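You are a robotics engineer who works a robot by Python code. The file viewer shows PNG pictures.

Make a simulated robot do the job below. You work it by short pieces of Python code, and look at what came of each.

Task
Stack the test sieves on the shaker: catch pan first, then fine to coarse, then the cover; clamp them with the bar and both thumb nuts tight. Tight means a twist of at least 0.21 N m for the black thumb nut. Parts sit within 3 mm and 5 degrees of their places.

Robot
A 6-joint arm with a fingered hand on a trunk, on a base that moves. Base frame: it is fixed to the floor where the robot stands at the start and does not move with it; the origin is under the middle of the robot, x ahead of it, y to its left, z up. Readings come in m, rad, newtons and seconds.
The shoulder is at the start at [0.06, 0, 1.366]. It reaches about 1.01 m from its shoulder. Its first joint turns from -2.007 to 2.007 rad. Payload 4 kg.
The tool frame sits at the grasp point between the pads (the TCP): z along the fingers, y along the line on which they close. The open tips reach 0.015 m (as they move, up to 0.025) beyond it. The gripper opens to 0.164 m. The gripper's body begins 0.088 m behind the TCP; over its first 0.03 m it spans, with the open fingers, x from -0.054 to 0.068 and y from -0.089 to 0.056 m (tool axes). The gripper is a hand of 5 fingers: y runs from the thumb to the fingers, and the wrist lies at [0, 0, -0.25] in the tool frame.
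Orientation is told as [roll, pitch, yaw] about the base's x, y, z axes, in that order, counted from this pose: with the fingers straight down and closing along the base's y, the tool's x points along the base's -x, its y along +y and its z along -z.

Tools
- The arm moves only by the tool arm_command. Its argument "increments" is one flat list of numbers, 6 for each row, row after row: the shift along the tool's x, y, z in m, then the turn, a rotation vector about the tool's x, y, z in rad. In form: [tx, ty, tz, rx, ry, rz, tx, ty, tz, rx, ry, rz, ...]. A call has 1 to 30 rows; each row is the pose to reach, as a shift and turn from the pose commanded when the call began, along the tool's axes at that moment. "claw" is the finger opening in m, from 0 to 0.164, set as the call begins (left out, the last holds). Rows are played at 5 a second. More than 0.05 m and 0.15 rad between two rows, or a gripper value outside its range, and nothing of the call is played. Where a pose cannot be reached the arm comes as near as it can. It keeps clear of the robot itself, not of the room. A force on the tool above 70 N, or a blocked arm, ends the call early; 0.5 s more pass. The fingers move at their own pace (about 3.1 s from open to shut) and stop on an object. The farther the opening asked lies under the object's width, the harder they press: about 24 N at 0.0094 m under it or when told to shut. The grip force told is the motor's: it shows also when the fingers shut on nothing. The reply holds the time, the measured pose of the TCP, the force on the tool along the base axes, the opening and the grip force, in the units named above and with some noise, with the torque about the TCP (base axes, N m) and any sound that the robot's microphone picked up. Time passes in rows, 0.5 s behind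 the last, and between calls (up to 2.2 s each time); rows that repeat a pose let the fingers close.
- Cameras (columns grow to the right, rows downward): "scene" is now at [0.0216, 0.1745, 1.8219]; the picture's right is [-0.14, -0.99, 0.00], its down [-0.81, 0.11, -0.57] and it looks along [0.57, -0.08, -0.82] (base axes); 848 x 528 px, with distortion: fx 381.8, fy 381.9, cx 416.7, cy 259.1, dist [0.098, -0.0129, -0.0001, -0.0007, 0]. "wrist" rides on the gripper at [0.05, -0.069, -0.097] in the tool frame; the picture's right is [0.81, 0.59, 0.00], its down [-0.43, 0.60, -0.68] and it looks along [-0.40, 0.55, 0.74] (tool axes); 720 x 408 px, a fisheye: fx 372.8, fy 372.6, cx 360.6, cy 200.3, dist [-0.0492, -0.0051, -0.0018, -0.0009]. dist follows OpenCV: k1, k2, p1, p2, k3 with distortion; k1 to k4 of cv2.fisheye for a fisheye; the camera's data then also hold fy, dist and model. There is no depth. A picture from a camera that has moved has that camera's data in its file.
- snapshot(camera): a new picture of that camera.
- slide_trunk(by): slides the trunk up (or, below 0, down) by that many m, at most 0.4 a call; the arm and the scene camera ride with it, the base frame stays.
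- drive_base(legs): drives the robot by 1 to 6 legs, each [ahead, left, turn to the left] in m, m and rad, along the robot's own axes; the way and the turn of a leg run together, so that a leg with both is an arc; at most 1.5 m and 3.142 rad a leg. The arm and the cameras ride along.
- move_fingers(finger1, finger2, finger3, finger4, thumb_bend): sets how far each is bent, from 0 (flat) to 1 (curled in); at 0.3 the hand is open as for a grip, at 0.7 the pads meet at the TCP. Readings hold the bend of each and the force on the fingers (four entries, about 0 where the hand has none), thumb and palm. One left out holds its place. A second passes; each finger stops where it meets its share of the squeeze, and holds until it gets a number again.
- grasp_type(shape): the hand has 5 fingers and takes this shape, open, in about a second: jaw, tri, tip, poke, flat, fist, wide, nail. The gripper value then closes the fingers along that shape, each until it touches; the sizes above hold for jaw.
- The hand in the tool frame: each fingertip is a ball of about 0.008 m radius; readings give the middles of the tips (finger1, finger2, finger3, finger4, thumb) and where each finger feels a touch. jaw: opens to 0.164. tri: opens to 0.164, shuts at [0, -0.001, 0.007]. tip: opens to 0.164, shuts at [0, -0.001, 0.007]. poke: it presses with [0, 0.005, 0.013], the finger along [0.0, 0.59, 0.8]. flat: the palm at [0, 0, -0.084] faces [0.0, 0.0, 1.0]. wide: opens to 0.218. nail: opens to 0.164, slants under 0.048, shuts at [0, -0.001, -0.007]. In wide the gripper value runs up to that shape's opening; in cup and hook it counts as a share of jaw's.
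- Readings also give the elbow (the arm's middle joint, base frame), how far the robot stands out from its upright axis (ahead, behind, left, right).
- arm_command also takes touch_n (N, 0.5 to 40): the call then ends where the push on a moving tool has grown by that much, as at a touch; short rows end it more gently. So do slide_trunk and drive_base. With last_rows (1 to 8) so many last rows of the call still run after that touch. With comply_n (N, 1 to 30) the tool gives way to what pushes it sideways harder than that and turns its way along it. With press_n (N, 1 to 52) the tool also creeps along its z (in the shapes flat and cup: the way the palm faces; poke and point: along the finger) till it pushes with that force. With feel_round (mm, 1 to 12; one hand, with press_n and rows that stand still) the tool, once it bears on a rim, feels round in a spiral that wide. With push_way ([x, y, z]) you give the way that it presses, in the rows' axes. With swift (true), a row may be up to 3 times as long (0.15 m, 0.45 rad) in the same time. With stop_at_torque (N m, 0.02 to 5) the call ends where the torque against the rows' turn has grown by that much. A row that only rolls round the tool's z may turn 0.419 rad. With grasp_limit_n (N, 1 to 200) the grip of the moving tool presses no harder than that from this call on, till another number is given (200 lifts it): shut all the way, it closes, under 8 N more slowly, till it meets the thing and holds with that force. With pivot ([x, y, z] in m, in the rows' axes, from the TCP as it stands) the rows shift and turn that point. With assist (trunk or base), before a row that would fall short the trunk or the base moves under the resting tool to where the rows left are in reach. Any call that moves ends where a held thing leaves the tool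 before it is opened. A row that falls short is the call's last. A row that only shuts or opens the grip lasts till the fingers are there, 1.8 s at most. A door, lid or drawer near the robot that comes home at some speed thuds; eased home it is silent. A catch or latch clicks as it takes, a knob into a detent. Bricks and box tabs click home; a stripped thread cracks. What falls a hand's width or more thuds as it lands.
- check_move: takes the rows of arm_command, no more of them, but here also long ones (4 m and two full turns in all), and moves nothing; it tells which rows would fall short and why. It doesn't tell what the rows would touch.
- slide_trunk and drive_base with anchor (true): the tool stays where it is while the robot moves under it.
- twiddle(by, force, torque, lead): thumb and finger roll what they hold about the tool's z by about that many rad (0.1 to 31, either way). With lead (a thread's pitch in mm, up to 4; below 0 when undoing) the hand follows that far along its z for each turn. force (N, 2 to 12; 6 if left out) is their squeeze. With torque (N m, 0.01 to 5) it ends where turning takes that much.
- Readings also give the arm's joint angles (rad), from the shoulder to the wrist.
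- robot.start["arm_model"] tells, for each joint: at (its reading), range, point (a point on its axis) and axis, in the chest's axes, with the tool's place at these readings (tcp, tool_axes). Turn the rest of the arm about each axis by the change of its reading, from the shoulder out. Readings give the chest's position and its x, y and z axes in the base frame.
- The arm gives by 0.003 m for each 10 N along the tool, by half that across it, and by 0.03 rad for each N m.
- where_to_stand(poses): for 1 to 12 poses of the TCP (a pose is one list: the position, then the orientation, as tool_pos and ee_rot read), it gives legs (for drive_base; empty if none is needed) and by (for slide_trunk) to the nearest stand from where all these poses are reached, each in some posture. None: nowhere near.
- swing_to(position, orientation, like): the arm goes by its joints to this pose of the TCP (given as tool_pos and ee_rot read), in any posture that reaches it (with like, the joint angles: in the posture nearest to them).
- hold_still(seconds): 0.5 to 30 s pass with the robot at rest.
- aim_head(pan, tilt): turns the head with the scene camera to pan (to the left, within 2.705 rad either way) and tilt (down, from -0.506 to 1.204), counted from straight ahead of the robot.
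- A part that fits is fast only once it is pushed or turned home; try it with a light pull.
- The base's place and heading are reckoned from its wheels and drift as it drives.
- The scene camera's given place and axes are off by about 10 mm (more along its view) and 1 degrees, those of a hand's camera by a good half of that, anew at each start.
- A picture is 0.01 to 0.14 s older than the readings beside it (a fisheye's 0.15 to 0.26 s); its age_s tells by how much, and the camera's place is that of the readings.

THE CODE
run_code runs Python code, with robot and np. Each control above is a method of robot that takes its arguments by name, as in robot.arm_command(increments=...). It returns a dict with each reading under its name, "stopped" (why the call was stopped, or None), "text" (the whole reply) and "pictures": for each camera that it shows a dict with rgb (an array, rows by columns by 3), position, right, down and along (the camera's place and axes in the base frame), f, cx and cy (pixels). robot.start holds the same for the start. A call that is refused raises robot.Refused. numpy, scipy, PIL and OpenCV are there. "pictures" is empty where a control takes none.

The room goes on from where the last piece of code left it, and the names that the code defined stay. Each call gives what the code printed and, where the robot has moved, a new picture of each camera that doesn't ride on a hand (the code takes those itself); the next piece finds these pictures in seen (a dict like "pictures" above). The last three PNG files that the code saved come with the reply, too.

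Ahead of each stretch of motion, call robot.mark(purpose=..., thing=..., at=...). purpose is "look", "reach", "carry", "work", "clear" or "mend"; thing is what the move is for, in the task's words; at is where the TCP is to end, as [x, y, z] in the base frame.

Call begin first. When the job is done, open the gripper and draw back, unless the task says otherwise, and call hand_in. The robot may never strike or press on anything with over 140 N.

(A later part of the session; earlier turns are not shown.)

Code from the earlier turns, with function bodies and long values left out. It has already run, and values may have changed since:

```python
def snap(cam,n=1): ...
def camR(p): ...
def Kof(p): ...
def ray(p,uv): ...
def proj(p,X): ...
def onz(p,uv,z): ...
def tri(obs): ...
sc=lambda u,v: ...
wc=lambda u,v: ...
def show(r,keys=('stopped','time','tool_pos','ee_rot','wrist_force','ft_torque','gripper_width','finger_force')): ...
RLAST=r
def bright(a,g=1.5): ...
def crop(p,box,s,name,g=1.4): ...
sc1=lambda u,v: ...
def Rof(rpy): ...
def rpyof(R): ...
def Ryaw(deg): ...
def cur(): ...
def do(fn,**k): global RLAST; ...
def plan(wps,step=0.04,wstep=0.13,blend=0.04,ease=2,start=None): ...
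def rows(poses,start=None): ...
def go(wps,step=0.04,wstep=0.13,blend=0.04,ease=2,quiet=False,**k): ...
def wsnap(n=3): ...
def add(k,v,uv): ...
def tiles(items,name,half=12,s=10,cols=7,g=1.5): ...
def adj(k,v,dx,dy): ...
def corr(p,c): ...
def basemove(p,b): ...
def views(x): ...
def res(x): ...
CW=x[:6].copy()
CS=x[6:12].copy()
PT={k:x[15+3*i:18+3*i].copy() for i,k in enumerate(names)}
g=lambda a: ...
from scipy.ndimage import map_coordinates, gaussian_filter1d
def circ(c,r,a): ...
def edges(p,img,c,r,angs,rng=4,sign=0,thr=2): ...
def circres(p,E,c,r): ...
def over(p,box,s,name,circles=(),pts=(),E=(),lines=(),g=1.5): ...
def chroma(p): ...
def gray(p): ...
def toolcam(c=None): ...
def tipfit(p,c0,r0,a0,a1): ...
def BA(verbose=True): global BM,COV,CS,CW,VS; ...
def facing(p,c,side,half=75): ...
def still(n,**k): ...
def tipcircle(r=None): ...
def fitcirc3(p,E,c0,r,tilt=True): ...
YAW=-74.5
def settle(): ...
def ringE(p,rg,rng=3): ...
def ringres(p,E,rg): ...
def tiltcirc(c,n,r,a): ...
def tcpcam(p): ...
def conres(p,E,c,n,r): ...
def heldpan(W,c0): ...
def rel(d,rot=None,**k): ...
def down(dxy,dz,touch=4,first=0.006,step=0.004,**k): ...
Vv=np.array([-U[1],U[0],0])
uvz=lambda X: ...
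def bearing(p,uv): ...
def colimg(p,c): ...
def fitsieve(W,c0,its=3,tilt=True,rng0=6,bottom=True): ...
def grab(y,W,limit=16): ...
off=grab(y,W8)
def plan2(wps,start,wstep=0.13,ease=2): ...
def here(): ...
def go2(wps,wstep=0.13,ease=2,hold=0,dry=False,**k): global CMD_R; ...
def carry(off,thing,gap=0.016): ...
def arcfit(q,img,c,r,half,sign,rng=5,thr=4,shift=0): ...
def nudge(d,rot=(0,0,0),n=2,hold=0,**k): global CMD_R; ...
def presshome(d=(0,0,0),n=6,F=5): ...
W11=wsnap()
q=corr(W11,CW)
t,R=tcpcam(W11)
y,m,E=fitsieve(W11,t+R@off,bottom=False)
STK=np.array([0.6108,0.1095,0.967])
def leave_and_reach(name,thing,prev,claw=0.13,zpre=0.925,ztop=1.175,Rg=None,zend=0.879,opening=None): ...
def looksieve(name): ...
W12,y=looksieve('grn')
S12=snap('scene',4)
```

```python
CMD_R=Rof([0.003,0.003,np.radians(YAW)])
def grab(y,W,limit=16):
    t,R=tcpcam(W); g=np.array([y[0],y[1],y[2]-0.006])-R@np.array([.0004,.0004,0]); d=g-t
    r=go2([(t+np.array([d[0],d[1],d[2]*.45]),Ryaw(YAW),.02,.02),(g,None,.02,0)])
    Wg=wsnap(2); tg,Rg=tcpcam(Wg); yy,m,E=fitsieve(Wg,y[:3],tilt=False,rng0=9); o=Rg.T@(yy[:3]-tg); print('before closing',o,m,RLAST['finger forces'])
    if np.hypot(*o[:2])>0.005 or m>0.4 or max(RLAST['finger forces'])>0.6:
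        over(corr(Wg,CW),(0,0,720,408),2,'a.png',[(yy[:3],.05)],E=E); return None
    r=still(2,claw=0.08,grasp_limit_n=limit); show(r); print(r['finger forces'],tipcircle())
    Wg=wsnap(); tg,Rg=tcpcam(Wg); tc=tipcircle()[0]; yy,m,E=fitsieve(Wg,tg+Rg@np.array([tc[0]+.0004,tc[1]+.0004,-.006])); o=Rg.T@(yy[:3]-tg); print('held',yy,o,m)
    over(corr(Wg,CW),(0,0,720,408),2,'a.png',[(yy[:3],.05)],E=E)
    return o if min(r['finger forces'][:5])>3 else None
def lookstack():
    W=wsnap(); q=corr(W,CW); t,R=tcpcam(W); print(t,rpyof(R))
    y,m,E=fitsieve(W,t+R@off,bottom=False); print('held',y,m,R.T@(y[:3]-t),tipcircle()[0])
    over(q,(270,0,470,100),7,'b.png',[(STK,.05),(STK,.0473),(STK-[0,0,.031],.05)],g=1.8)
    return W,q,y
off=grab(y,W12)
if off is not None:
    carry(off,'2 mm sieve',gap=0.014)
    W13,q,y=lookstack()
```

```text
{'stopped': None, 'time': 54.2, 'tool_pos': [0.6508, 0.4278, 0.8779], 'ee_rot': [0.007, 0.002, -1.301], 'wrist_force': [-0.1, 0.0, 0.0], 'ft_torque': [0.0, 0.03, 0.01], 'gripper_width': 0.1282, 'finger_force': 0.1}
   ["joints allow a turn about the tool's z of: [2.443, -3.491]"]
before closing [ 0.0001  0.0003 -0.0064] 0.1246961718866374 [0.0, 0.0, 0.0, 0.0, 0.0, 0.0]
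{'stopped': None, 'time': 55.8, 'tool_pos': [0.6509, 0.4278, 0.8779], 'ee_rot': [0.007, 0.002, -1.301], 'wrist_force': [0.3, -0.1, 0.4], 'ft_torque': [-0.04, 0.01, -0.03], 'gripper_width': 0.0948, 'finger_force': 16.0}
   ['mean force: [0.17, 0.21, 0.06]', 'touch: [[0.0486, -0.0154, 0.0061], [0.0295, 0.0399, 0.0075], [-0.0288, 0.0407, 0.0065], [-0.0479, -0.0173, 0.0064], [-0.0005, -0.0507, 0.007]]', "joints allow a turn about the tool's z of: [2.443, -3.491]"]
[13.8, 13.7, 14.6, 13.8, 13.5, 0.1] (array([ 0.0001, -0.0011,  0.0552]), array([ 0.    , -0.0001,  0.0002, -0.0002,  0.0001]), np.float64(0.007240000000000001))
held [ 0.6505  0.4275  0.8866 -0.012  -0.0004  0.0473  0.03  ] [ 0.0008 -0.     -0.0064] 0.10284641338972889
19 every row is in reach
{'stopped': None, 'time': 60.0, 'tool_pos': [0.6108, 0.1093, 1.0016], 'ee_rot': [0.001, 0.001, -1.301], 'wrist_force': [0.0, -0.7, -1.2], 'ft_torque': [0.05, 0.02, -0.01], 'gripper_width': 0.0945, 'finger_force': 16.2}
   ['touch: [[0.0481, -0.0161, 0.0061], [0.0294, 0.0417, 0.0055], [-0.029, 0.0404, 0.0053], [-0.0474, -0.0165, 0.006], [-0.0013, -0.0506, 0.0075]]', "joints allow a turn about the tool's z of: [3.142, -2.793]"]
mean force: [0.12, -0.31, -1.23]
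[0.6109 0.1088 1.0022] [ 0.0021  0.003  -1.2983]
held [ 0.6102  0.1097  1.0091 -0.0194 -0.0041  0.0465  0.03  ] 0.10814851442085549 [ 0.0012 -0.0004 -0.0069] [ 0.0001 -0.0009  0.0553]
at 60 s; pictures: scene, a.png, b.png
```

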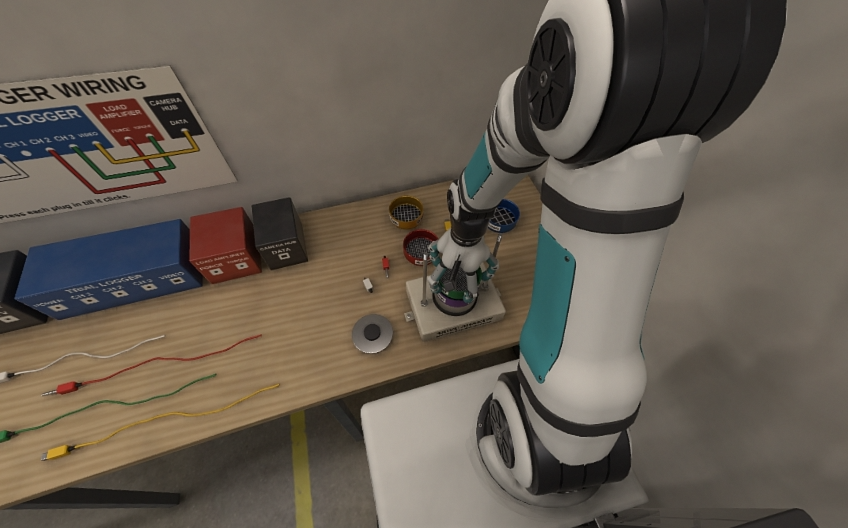

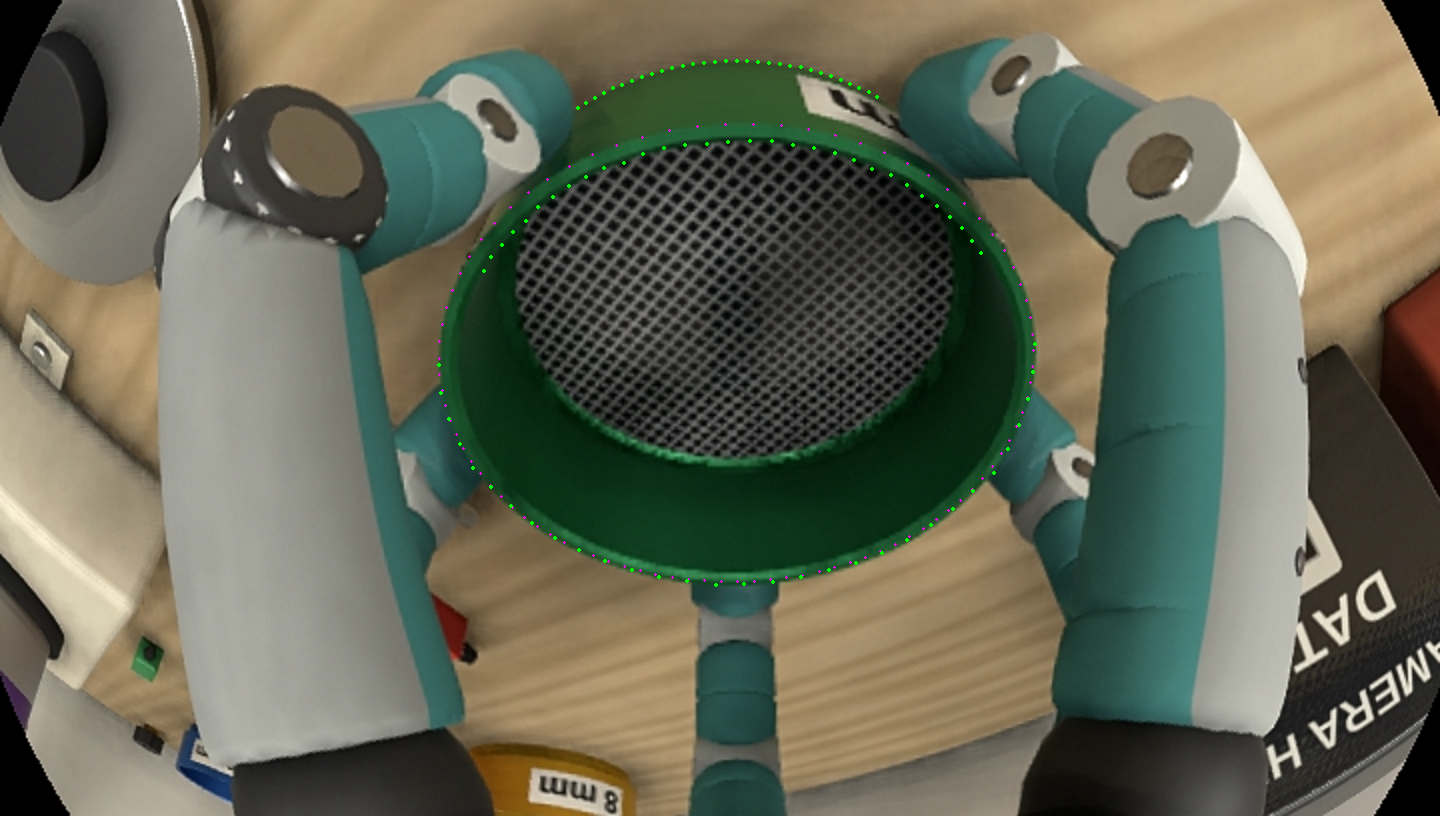

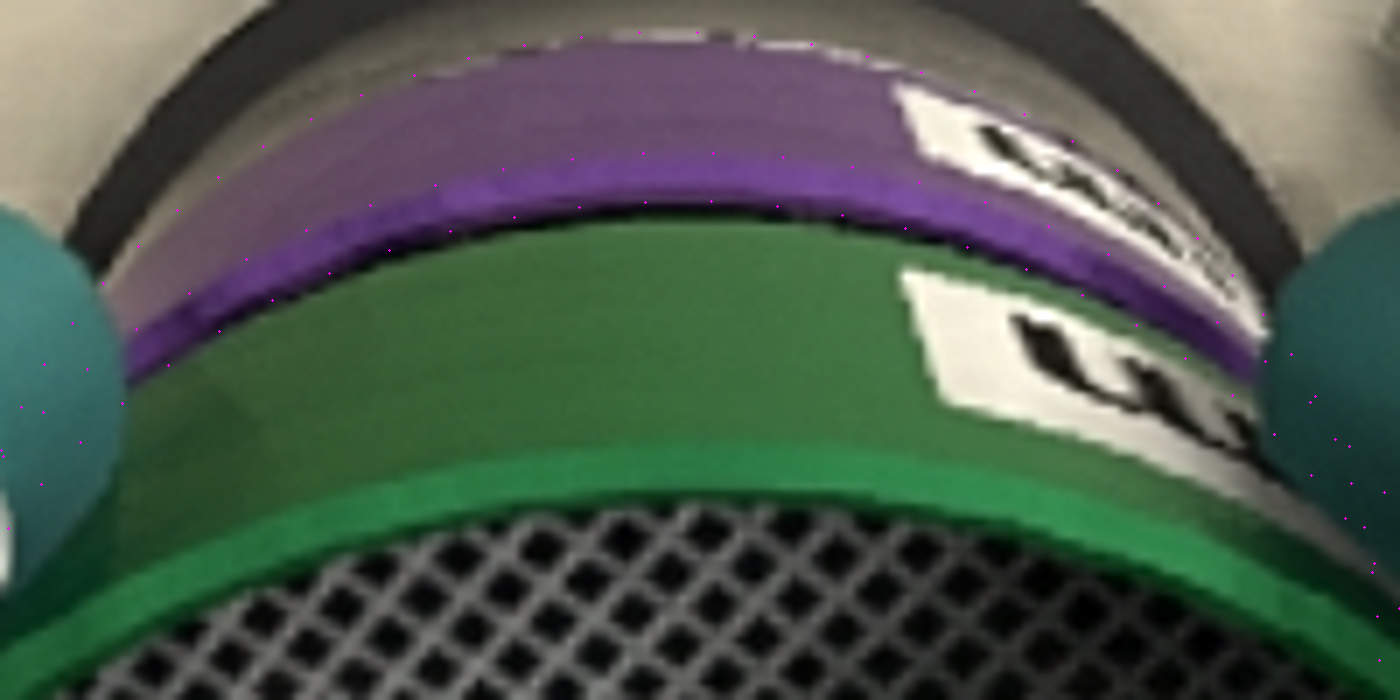

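```python
def offsets(W,q,y):
    G=gray(W)
    a=arcfit(q,G,STK,.0473,33,1,3,thr=3)
    C=colimg(q,y[:3]); b=arcfit(q,C,y[:3]-[0,0,.03],.05,30,-1,4)
    hb=y[:2]-.02*y[3:5]*.5
    print('lower rim',a[:3],'held bottom',b[:3],'held by rim',hb)
    return a[0]-(b[0]+hb)/2
d=offsets(W13,q,y); print(d)
def seat(d,thing,n=9,F=6):
    t,R=here(); robot.mark(purpose='work',thing=thing,at=list(t+[d[0],d[1],-0.012]))
    ps=[(t+np.array([d[0],d[1],0]),R)]*n
    r=do('arm_command',increments=rows(ps,(t,R)),press_n=F,comply_n=1.5); show(r); print('sank',t[2]-here()[0][2])
    W=wsnap(); q=corr(W,CW); t,R=tcpcam(W); y,m,E=fitsieve(W,t+R@off,bottom=False); print(t,rpyof(R),y,m)
    over(q,(270,0,470,100),7,'b.png',[(y[:3]-[0,0,.03],.05),(y[:3]-[0,0,.06],.05)],g=1.8); return y
if np.linalg.norm(d)<0.001: y=seat(d,'2 mm sieve')
```

```text
lower rim (array([0.6111, 0.1109]), 30, np.float64(0.58)) held bottom (array([0.6107, 0.1098]), 31, np.float64(0.16)) held by rim [0.6104 0.1098]
[0.0006 0.0011]
at 60 s; pictures: none, as the robot has not moved
```

```python
y=seat([0.0003,0.0002],'2 mm sieve')
```

```text
{'stopped': None, 'time': 62.4, 'tool_pos': [0.611, 0.1076, 0.9908], 'ee_rot': [0.001, 0.001, -1.301], 'wrist_force': [-0.6, 0.8, 5.8], 'ft_torque': [0.0, 0.05, 0.0], 'gripper_width': 0.0946, 'finger_force': 16.6}
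   ['mean force: [0.17, 0.0, 0.29]', 'touch: [[0.0475, -0.0162, 0.0058], [0.028, 0.0409, 0.0069], [-0.0285, 0.0402, 0.0074], [-0.0478, -0.0157, 0.0071], [-0.0014, -0.0512, 0.0071]]', "joints allow a turn about the tool's z of: [3.142, -2.793]"]
sank 0.012265600567471946
[0.6123 0.1096 0.9899] [ 0.0029  0.0015 -1.3007] [ 0.6118  0.1104  0.9968 -0.0173 -0.0043  0.0469  0.03  ] 0.13037743182787997
at 62 s; pictures: scene, b.png
```

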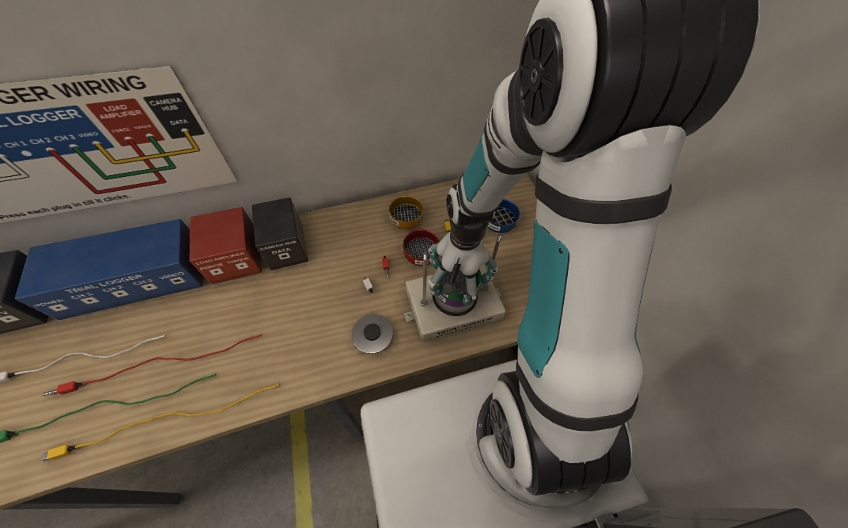

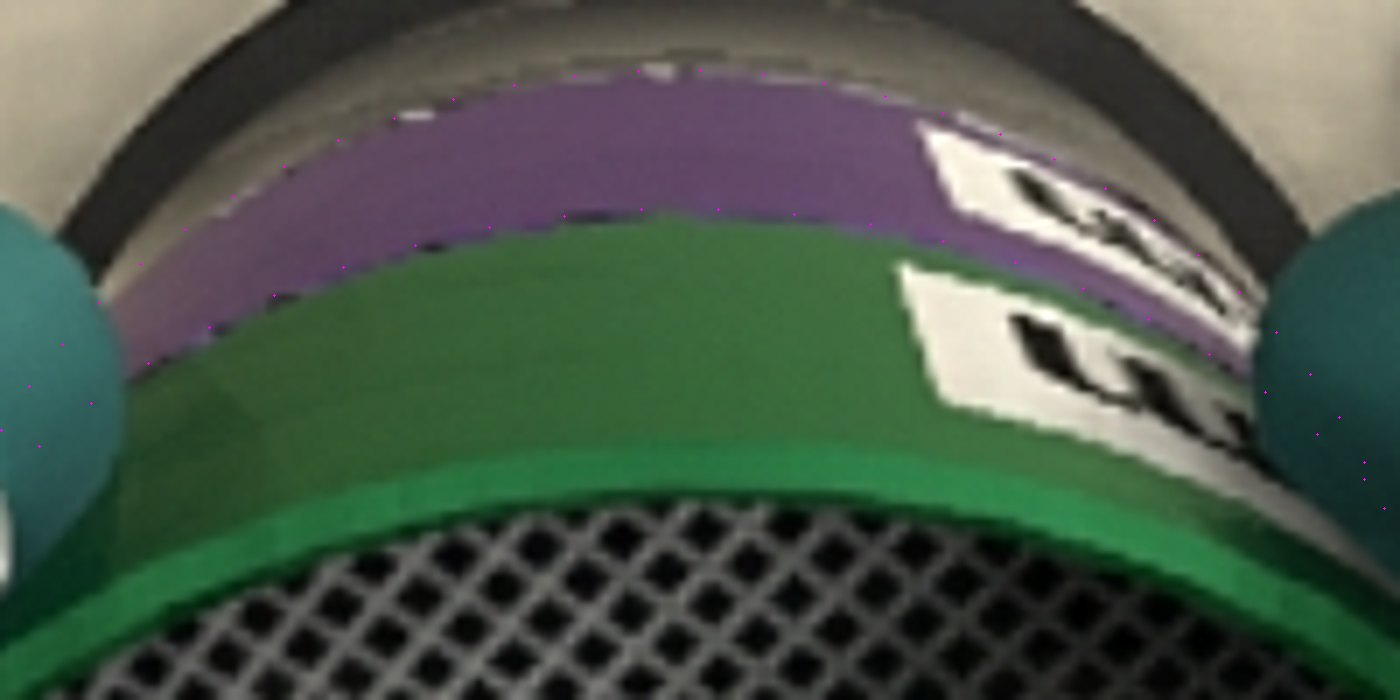

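```python
STK=np.array([0.611,0.1098,0.997])
leave_and_reach('red','4 mm sieve','2 mm sieve')
W14,y=looksieve('red')
```

```text
{'stopped': None, 'time': 64.8, 'tool_pos': [0.6115, 0.1075, 0.9906], 'ee_rot': [0.003, 0.001, -1.301], 'wrist_force': [0.3, -0.3, 0.0], 'ft_torque': [0.01, 0.02, 0.02], 'gripper_width': 0.1288, 'finger_force': 0.0}
   ['mean force: [-0.16, 0.16, 0.16]', "joints allow a turn about the tool's z of: [3.142, -2.793]"]
16 every row is in reach
{'stopped': None, 'time': 68.4, 'tool_pos': [0.7755, 0.1891, 0.9228], 'ee_rot': [0.001, 0.001, -1.301], 'wrist_force': [-0.5, 0.1, -0.6], 'ft_torque': [-0.02, -0.02, 0.0], 'gripper_width': 0.129, 'finger_force': 0.0}
   ["joints allow a turn about the tool's z of: [2.967, -2.967]"]
[0.7763 0.1905 0.9242] [ 0.0044  0.0032 -1.2996] 
 [ 0.7762  0.1888  0.8854 -0.     -0.      0.0473  0.03  ] 0.134372454208935 [-0.0018 -0.0008  0.0388]
at 69 s; pictures: scene, a.png
```

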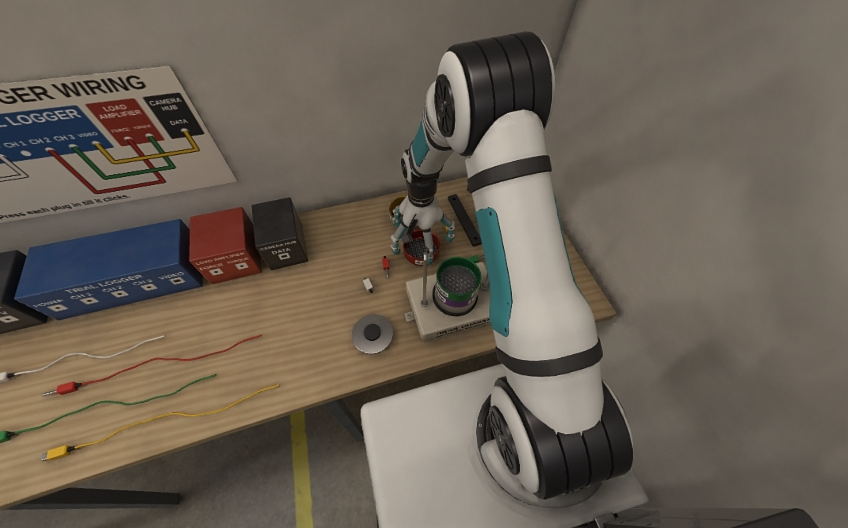

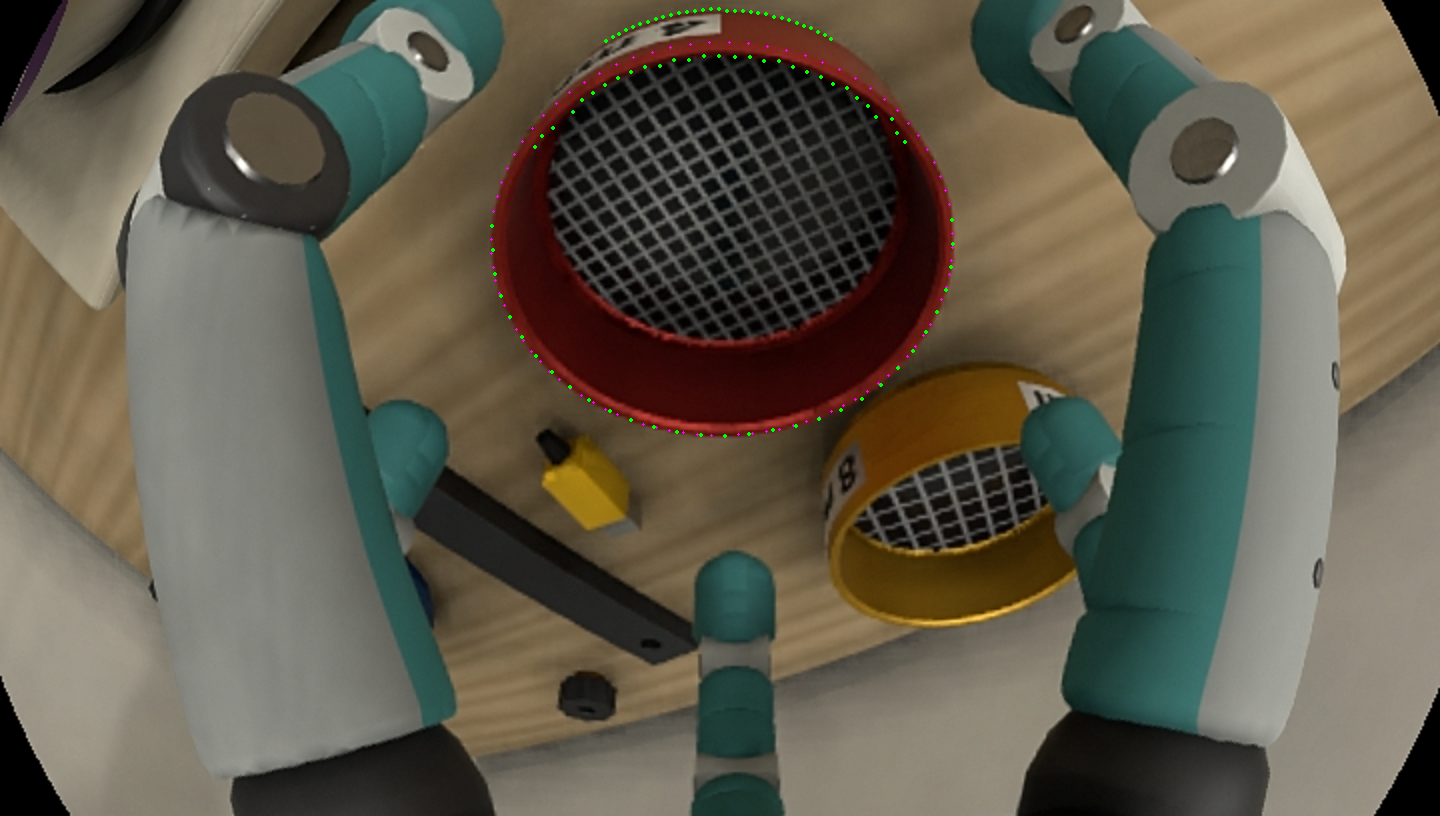

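```python
S14=snap('scene',3)
off=grab(y,W14)
if off is not None:
    carry(off,'4 mm sieve',gap=0.012)
    W15,q,y=lookstack(); print(offsets(W15,q,y))
over(corr(S14,CS),(395,230,515,350),7,'c.png',[(STK,.05)])
```

```text
{'stopped': None, 'time': 70.1, 'tool_pos': [0.777, 0.1877, 0.8789], 'ee_rot': [0.003, 0.001, -1.301], 'wrist_force': [0.5, 0.3, -0.3], 'ft_torque': [0.0, -0.01, -0.02], 'gripper_width': 0.129, 'finger_force': 0.0}
   ["joints allow a turn about the tool's z of: [2.967, -2.967]"]
before closing [ 0.0012 -0.0009 -0.005 ] 0.0849026785231903 [0.1, 0.0, 0.0, 0.1, 0.1, 0.0]
{'stopped': None, 'time': 71.7, 'tool_pos': [0.7766, 0.1878, 0.8788], 'ee_rot': [0.003, 0.001, -1.301], 'wrist_force': [-0.2, -0.2, 0.5], 'ft_torque': [-0.04, -0.02, -0.02], 'gripper_width': 0.0955, 'finger_force': 15.3}
   ['mean force: [0.13, 0.02, 0.14]', 'touch: [[0.0487, -0.0158, 0.0057], [0.0292, 0.0401, 0.0061], [-0.0288, 0.0388, 0.0067], [-0.0478, -0.0158, 0.0061], [-0.0004, -0.052, 0.0061]]', "joints allow a turn about the tool's z of: [2.967, -2.967]"]
[14.4, 13.9, 14.0, 14.6, 13.5, 0.0] (array([-0.0004, -0.0012,  0.0555]), array([-0.0002,  0.0001,  0.0001, -0.0002,  0.0002]), np.float64(0.0061600000000000005))
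held [ 0.7747  0.1876  0.8855 -0.0073 -0.0049  0.0473  0.03  ] [ 0.0005 -0.001  -0.0067] 0.08161106959782283
17 every row is in reach
{'stopped': None, 'time': 75.6, 'tool_pos': [0.6111, 0.109, 1.0318], 'ee_rot': [0.003, 0.001, -1.301], 'wrist_force': [0.1, 0.0, -0.8], 'ft_torque': [-0.01, 0.01, 0.0], 'gripper_width': 0.0954, 'finger_force': 16.3}
   ['touch: [[0.0485, -0.016, 0.0063], [0.0289, 0.0402, 0.006], [-0.0302, 0.0391, 0.0065], [-0.0483, -0.017, 0.0058], [-0.0013, -0.0514, 0.0061]]', "joints allow a turn about the tool's z of: [3.142, -2.793]"]
mean force: [-0.26, 0.28, -0.41]
[0.6093 0.1101 1.0329] [ 0.0021  0.0037 -1.2988]
held [ 0.6082  0.11    1.0397 -0.0054 -0.004   0.0473  0.03  ] 0.12412206675764537 [ 0.0003 -0.001  -0.0068] [-0.0002 -0.0015  0.0553]
lower rim (array([0.6111, 0.1056]), 7, np.float64(0.17)) held bottom (array([0.6082, 0.1103]), 31, np.float64(0.11)) held by rim [0.6083 0.1101]
[ 0.0029 -0.0046]
at 76 s; pictures: scene, a.png, b.png, c.png
```

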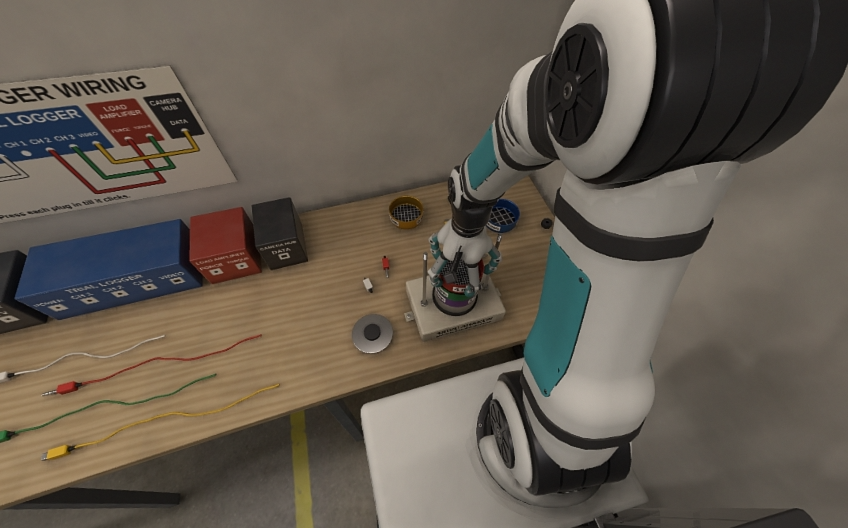

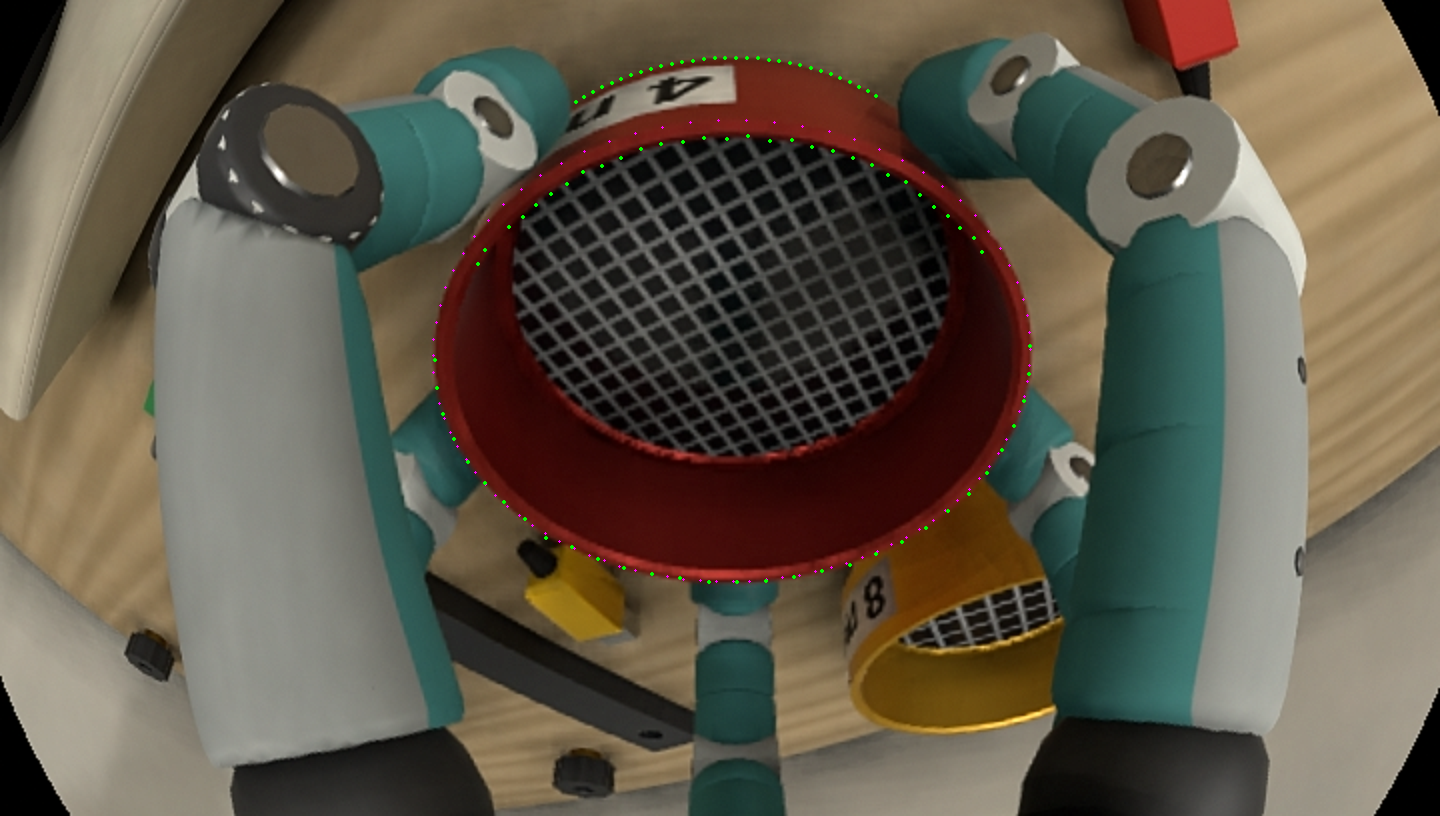

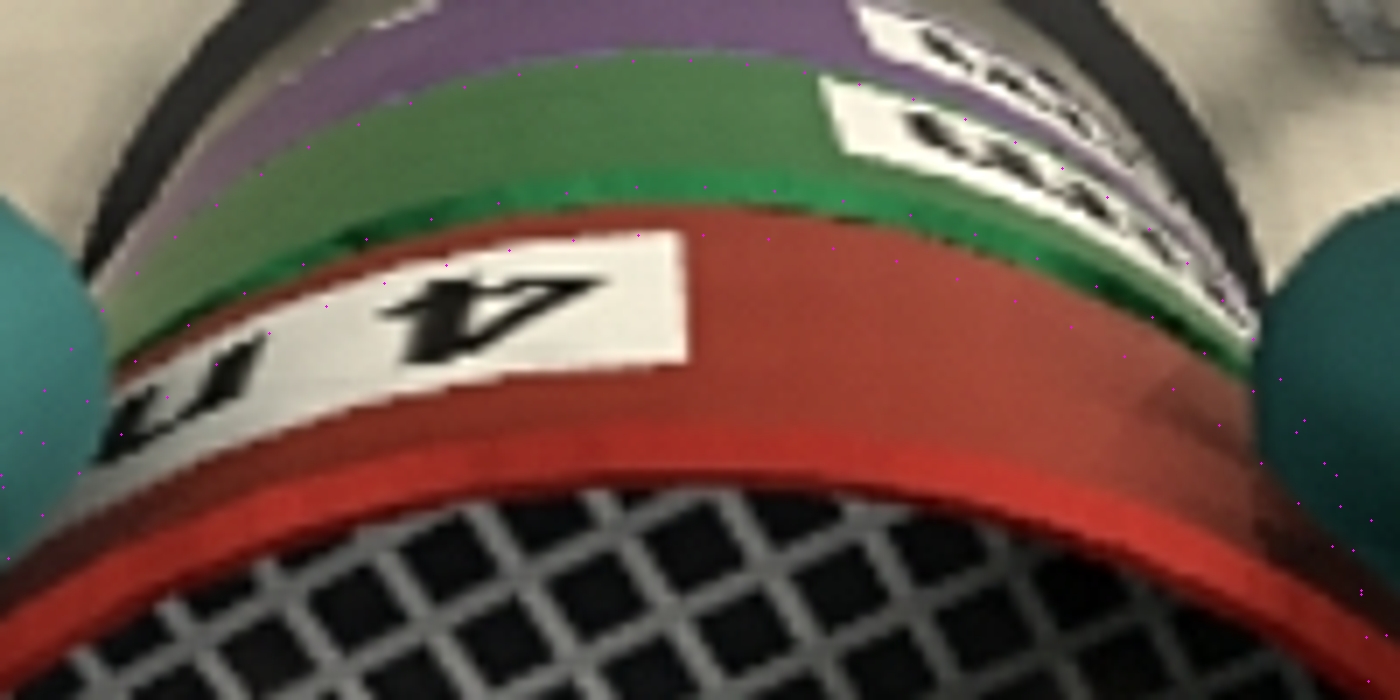

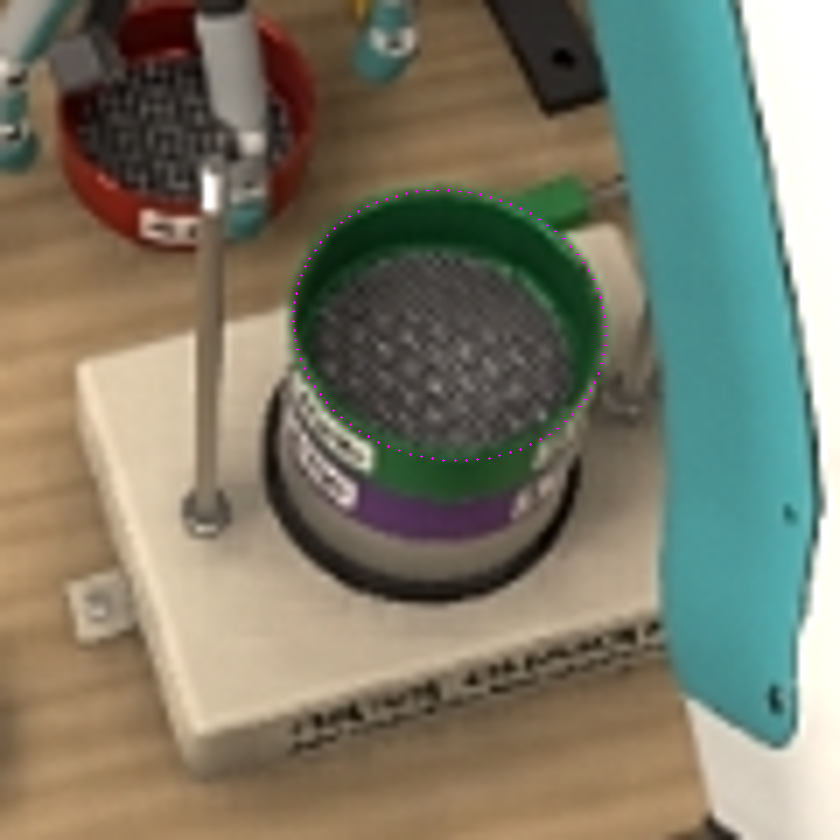

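```python
def likeness(p,pts):
    a=p['rgb'].astype(float); ch=a/(a.sum(2,keepdims=True)+12); uv=proj(p,pts)
    col=np.median(np.array([map_coordinates(ch[...,j],[uv[:,1],uv[:,0]],order=1) for j in range(3)]),1)
    return 100-300*np.linalg.norm(ch-col,axis=2)
def offsets(W,q,y,hb_=.03):
    c=STK-[0,0,.0265]; C=likeness(q,circ(STK-[0,0,.004],.05,facing(q,STK,'near',35)))
    a=arcfit(q,C,STK-[0,0,.03],.05,42,-1,5,thr=3)
    a=arcfit(q,C,np.r_[a[0],STK[2]-.03],.05,42,-1,2,thr=3)
    C=colimg(q,y[:3]); b=arcfit(q,C,y[:3]-[0,0,.03],.05,30,-1,4)
    hb=y[:2]-.02*y[3:5]*.5
    print('lower wall',a[:3],'held bottom',b[:3],'held by rim',hb)
    over(q,(270,0,470,100),7,'b.png',[(np.r_[a[0],STK[2]],.05),(np.r_[a[0],STK[2]],.0473)],E=np.vstack([a[3],b[3]]),g=1.8)
    return a[0]-(b[0]+hb)/2
d=offsets(W15,q,y); print(d)
```

```text
lower wall (array([0.6102, 0.1105]), 29, np.float64(0.18)) held bottom (array([0.6082, 0.1103]), 31, np.float64(0.11)) held by rim [0.6083 0.1101]
[0.002  0.0003]
at 76 s; pictures: b.png
```

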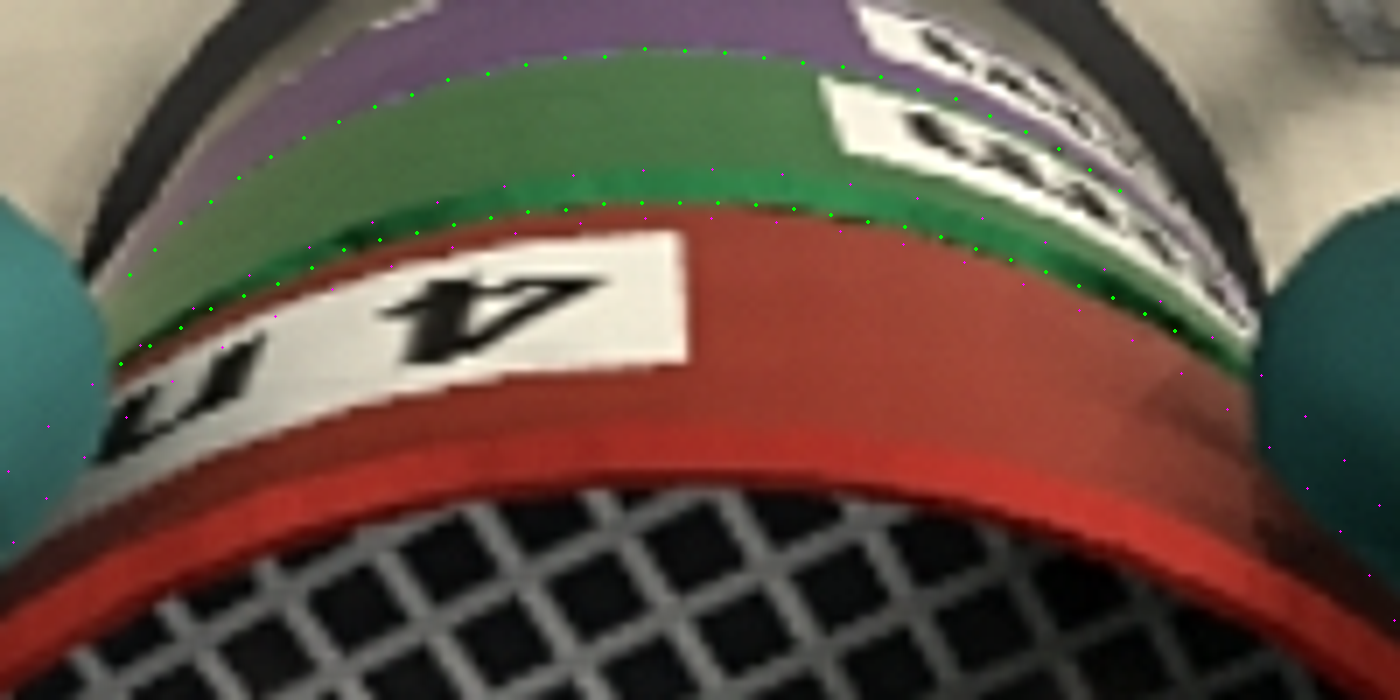

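```python
y=seat([0.0019,0.0002],'4 mm sieve')
```

```text
{'stopped': None, 'time': 78.1, 'tool_pos': [0.6132, 0.1085, 1.0201], 'ee_rot': [0.001, 0.001, -1.301], 'wrist_force': [-0.5, -0.2, 4.8], 'ft_torque': [-0.03, 0.09, -0.01], 'gripper_width': 0.0951, 'finger_force': 16.4}
   ['mean force: [0.13, 0.13, 0.63]', 'touch: [[0.0477, -0.0157, 0.0056], [0.0287, 0.0404, 0.0062], [-0.0304, 0.0383, 0.0065], [-0.0487, -0.0161, 0.0063], [-0.0011, -0.0524, 0.0065]]', "joints allow a turn about the tool's z of: [3.142, -2.793]"]
sank 0.01213014435254478
[0.6121 0.1074 1.0207] [ 0.003   0.0015 -1.2999] [ 0.6112  0.1076  1.0278 -0.0057  0.0017  0.0473  0.03  ] 0.1407012745756192
at 78 s; pictures: scene, b.png
```

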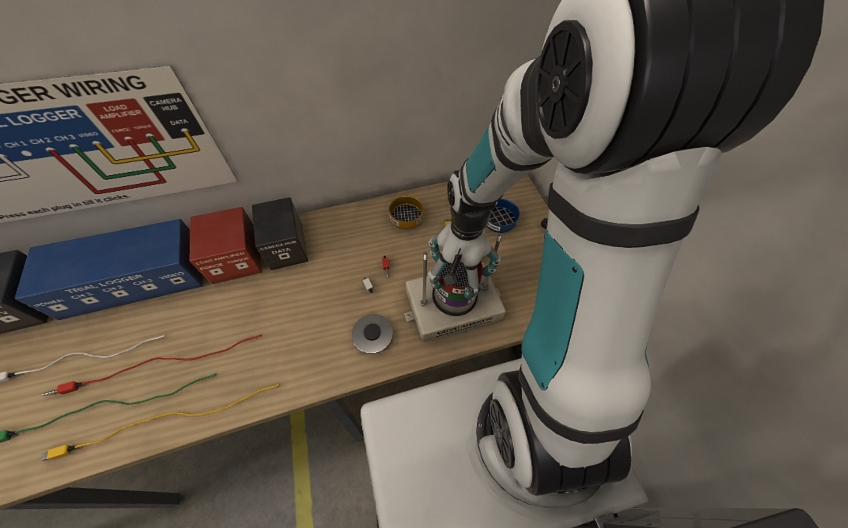

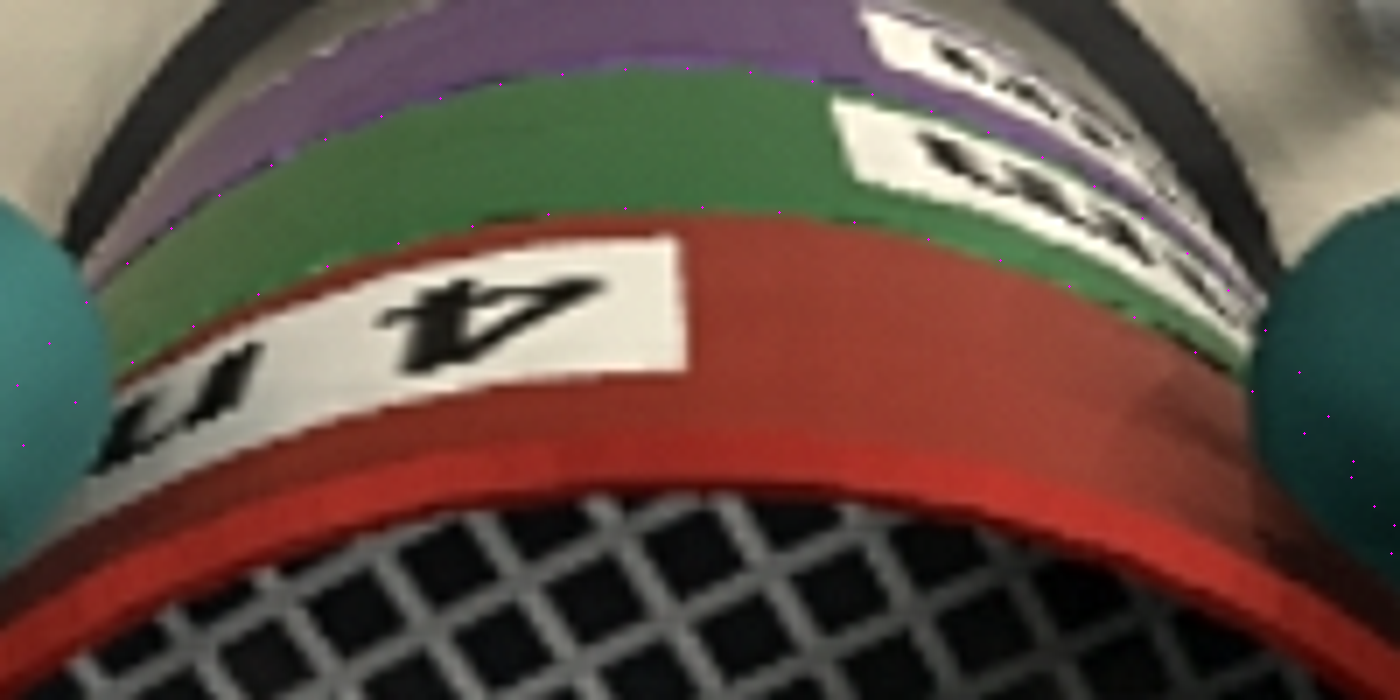

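```python
STK=np.array([0.611,0.1095,1.027])
leave_and_reach('yel','8 mm sieve','4 mm sieve')
W16,y=looksieve('yel')
S16=snap('scene',3); over(corr(S16,CS),(395,220,515,350),7,'c.png',[(STK,.05)])
```

```text
{'stopped': None, 'time': 80.5, 'tool_pos': [0.6135, 0.1084, 1.0196], 'ee_rot': [0.003, 0.001, -1.301], 'wrist_force': [0.0, 0.2, -0.1], 'ft_torque': [0.01, 0.0, -0.01], 'gripper_width': 0.1285, 'finger_force': 0.1}
   ['mean force: [0.15, 0.02, 0.57]', "joints allow a turn about the tool's z of: [3.142, -2.793]"]
16 every row is in reach
{'stopped': None, 'time': 84.3, 'tool_pos': [0.9033, 0.2324, 0.9234], 'ee_rot': [0.003, 0.001, -1.301], 'wrist_force': [0.0, -0.4, -0.4], 'ft_torque': [-0.03, 0.0, -0.01], 'gripper_width': 0.1285, 'finger_force': 0.0}
   ["joints allow a turn about the tool's z of: [2.967, -2.967]"]
[0.9037 0.2333 0.924 ] [ 0.0019  0.0025 -1.2995] 
 [ 0.9006  0.2296  0.886  -0.      0.      0.047   0.03  ] 0.09134234581761533 [-0.0029 -0.0041  0.038 ]
at 85 s; pictures: scene, a.png, c.png
```

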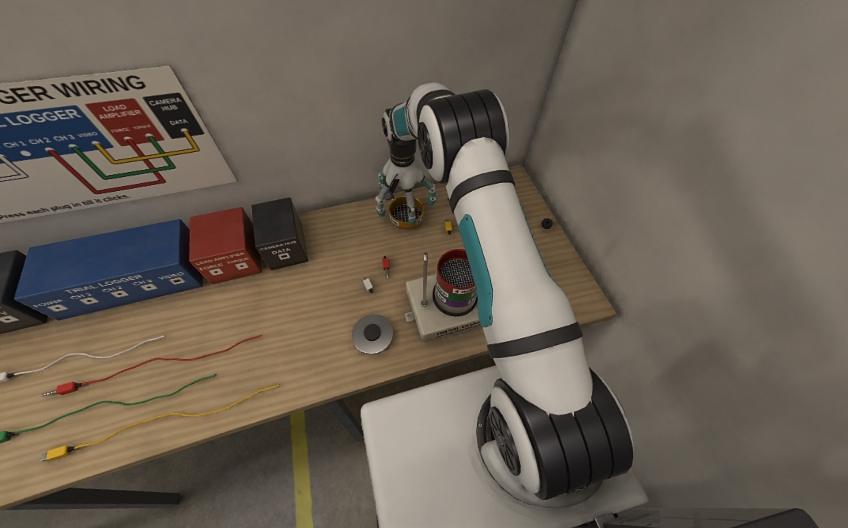

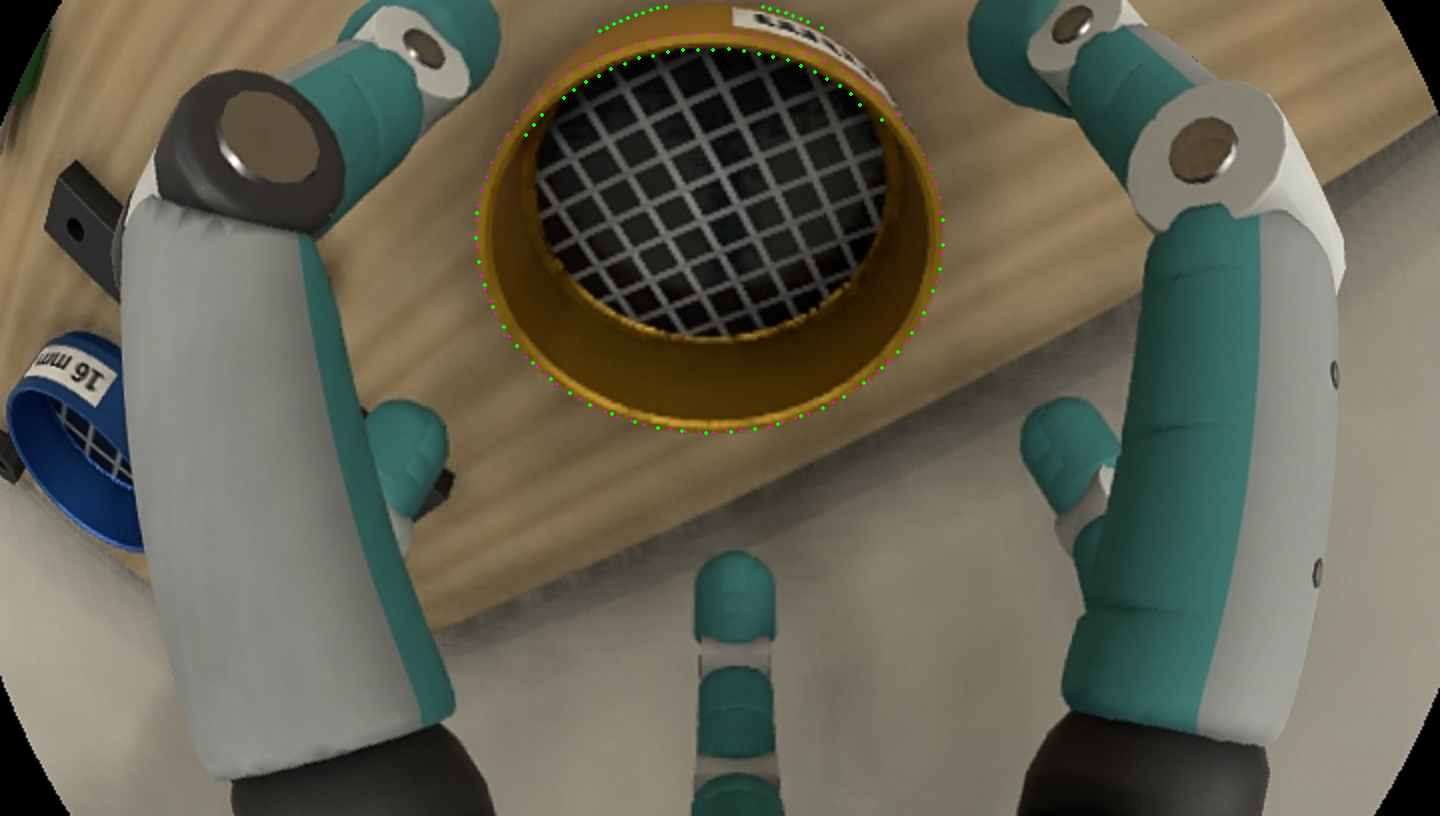

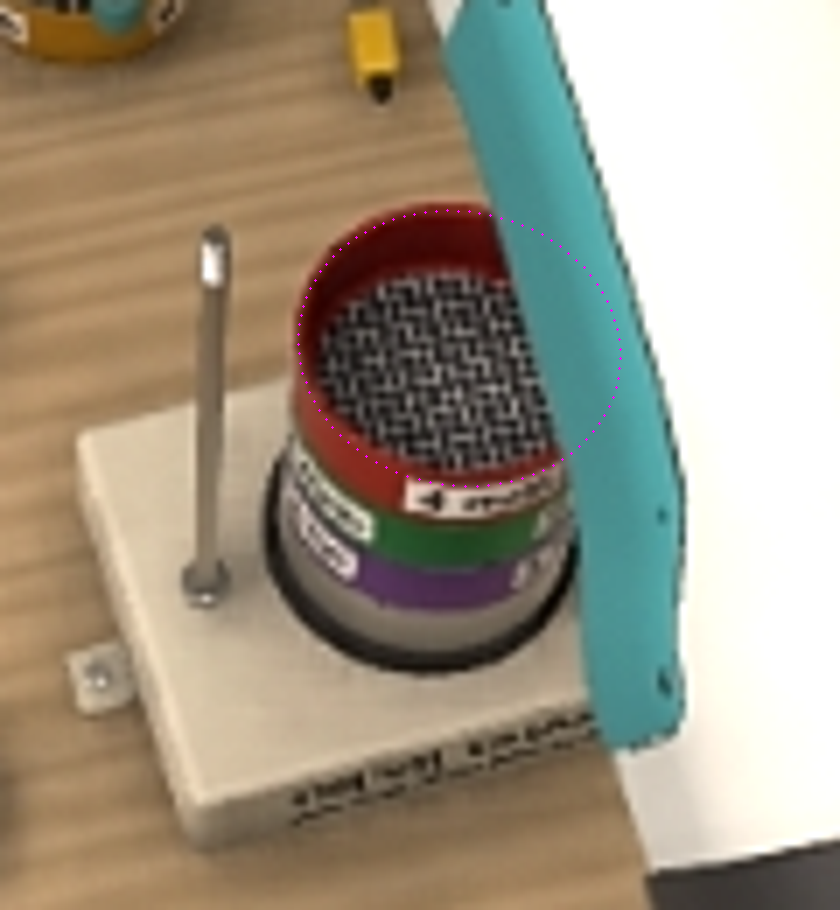

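```python
off=grab(y,W16)
if off is not None:
    carry(off,'8 mm sieve',gap=0.013)
    W17,q,y=lookstack(); d=offsets(W17,q,y); print(d)
```

```text
{'stopped': None, 'time': 86.0, 'tool_pos': [0.8999, 0.2287, 0.8783], 'ee_rot': [0.003, 0.001, -1.301], 'wrist_force': [0.0, 1.0, -0.7], 'ft_torque': [0.01, -0.01, -0.02], 'gripper_width': 0.1285, 'finger_force': 0.0}
   ["joints allow a turn about the tool's z of: [2.967, -2.967]"]
before closing [-0.0001  0.0004 -0.0063] 0.09833188749595878 [0.0, 0.0, 0.0, 0.0, 0.1, 0.1]
{'stopped': None, 'time': 87.6, 'tool_pos': [0.9, 0.229, 0.8782], 'ee_rot': [0.001, 0.001, -1.301], 'wrist_force': [-0.1, 0.5, -0.4], 'ft_torque': [0.02, 0.04, 0.0], 'gripper_width': 0.0952, 'finger_force': 15.8}
   ['mean force: [-0.01, -0.24, 0.05]', 'touch: [[0.0479, -0.016, 0.0073], [0.0284, 0.0402, 0.0071], [-0.0293, 0.0397, 0.0056], [-0.0485, -0.0156, 0.0071], [-0.0011, -0.0515, 0.0074]]', "joints allow a turn about the tool's z of: [2.967, -2.967]"]
[14.4, 13.8, 13.9, 14.6, 13.0, 0.0] (array([-0.0009, -0.0003,  0.0553]), array([-0.0004,  0.0003, -0.    , -0.0002,  0.0004]), np.float64(0.00664))
held [ 0.8991  0.2307  0.8857 -0.0066 -0.0013  0.0471  0.03  ] [ 0.0002  0.0002 -0.007 ] 0.09169025252025662
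17 every row is in reach
{'stopped': None, 'time': 91.5, 'tool_pos': [0.6117, 0.107, 1.0636], 'ee_rot': [0.003, 0.001, -1.301], 'wrist_force': [-0.3, 0.5, -0.7], 'ft_torque': [0.0, 0.01, -0.03], 'gripper_width': 0.0947, 'finger_force': 15.7}
   ['touch: [[0.0477, -0.0156, 0.0066], [0.0296, 0.0394, 0.0069], [-0.03, 0.0411, 0.0059], [-0.0483, -0.0162, 0.0072], [-0.0001, -0.0513, 0.0074]]', "joints allow a turn about the tool's z of: [3.142, -2.793]"]
mean force: [0.37, -0.31, -0.45]
[0.6113 0.1077 1.0655] [ 0.0013  0.0013 -1.3004]
held [ 0.6113  0.1078  1.0726 -0.0141 -0.0008  0.0468  0.03  ] 0.16505526774474033 [ 0.0001  0.     -0.0071] [-0.0009 -0.0003  0.0553]
lower wall (array([0.6121, 0.1092]), 25, np.float64(0.19)) held bottom (array([0.6114, 0.1082]), 31, np.float64(0.17)) held by rim [0.6115 0.1079]
[0.0007 0.0012]
at 92 s; pictures: scene, a.png, b.png
```

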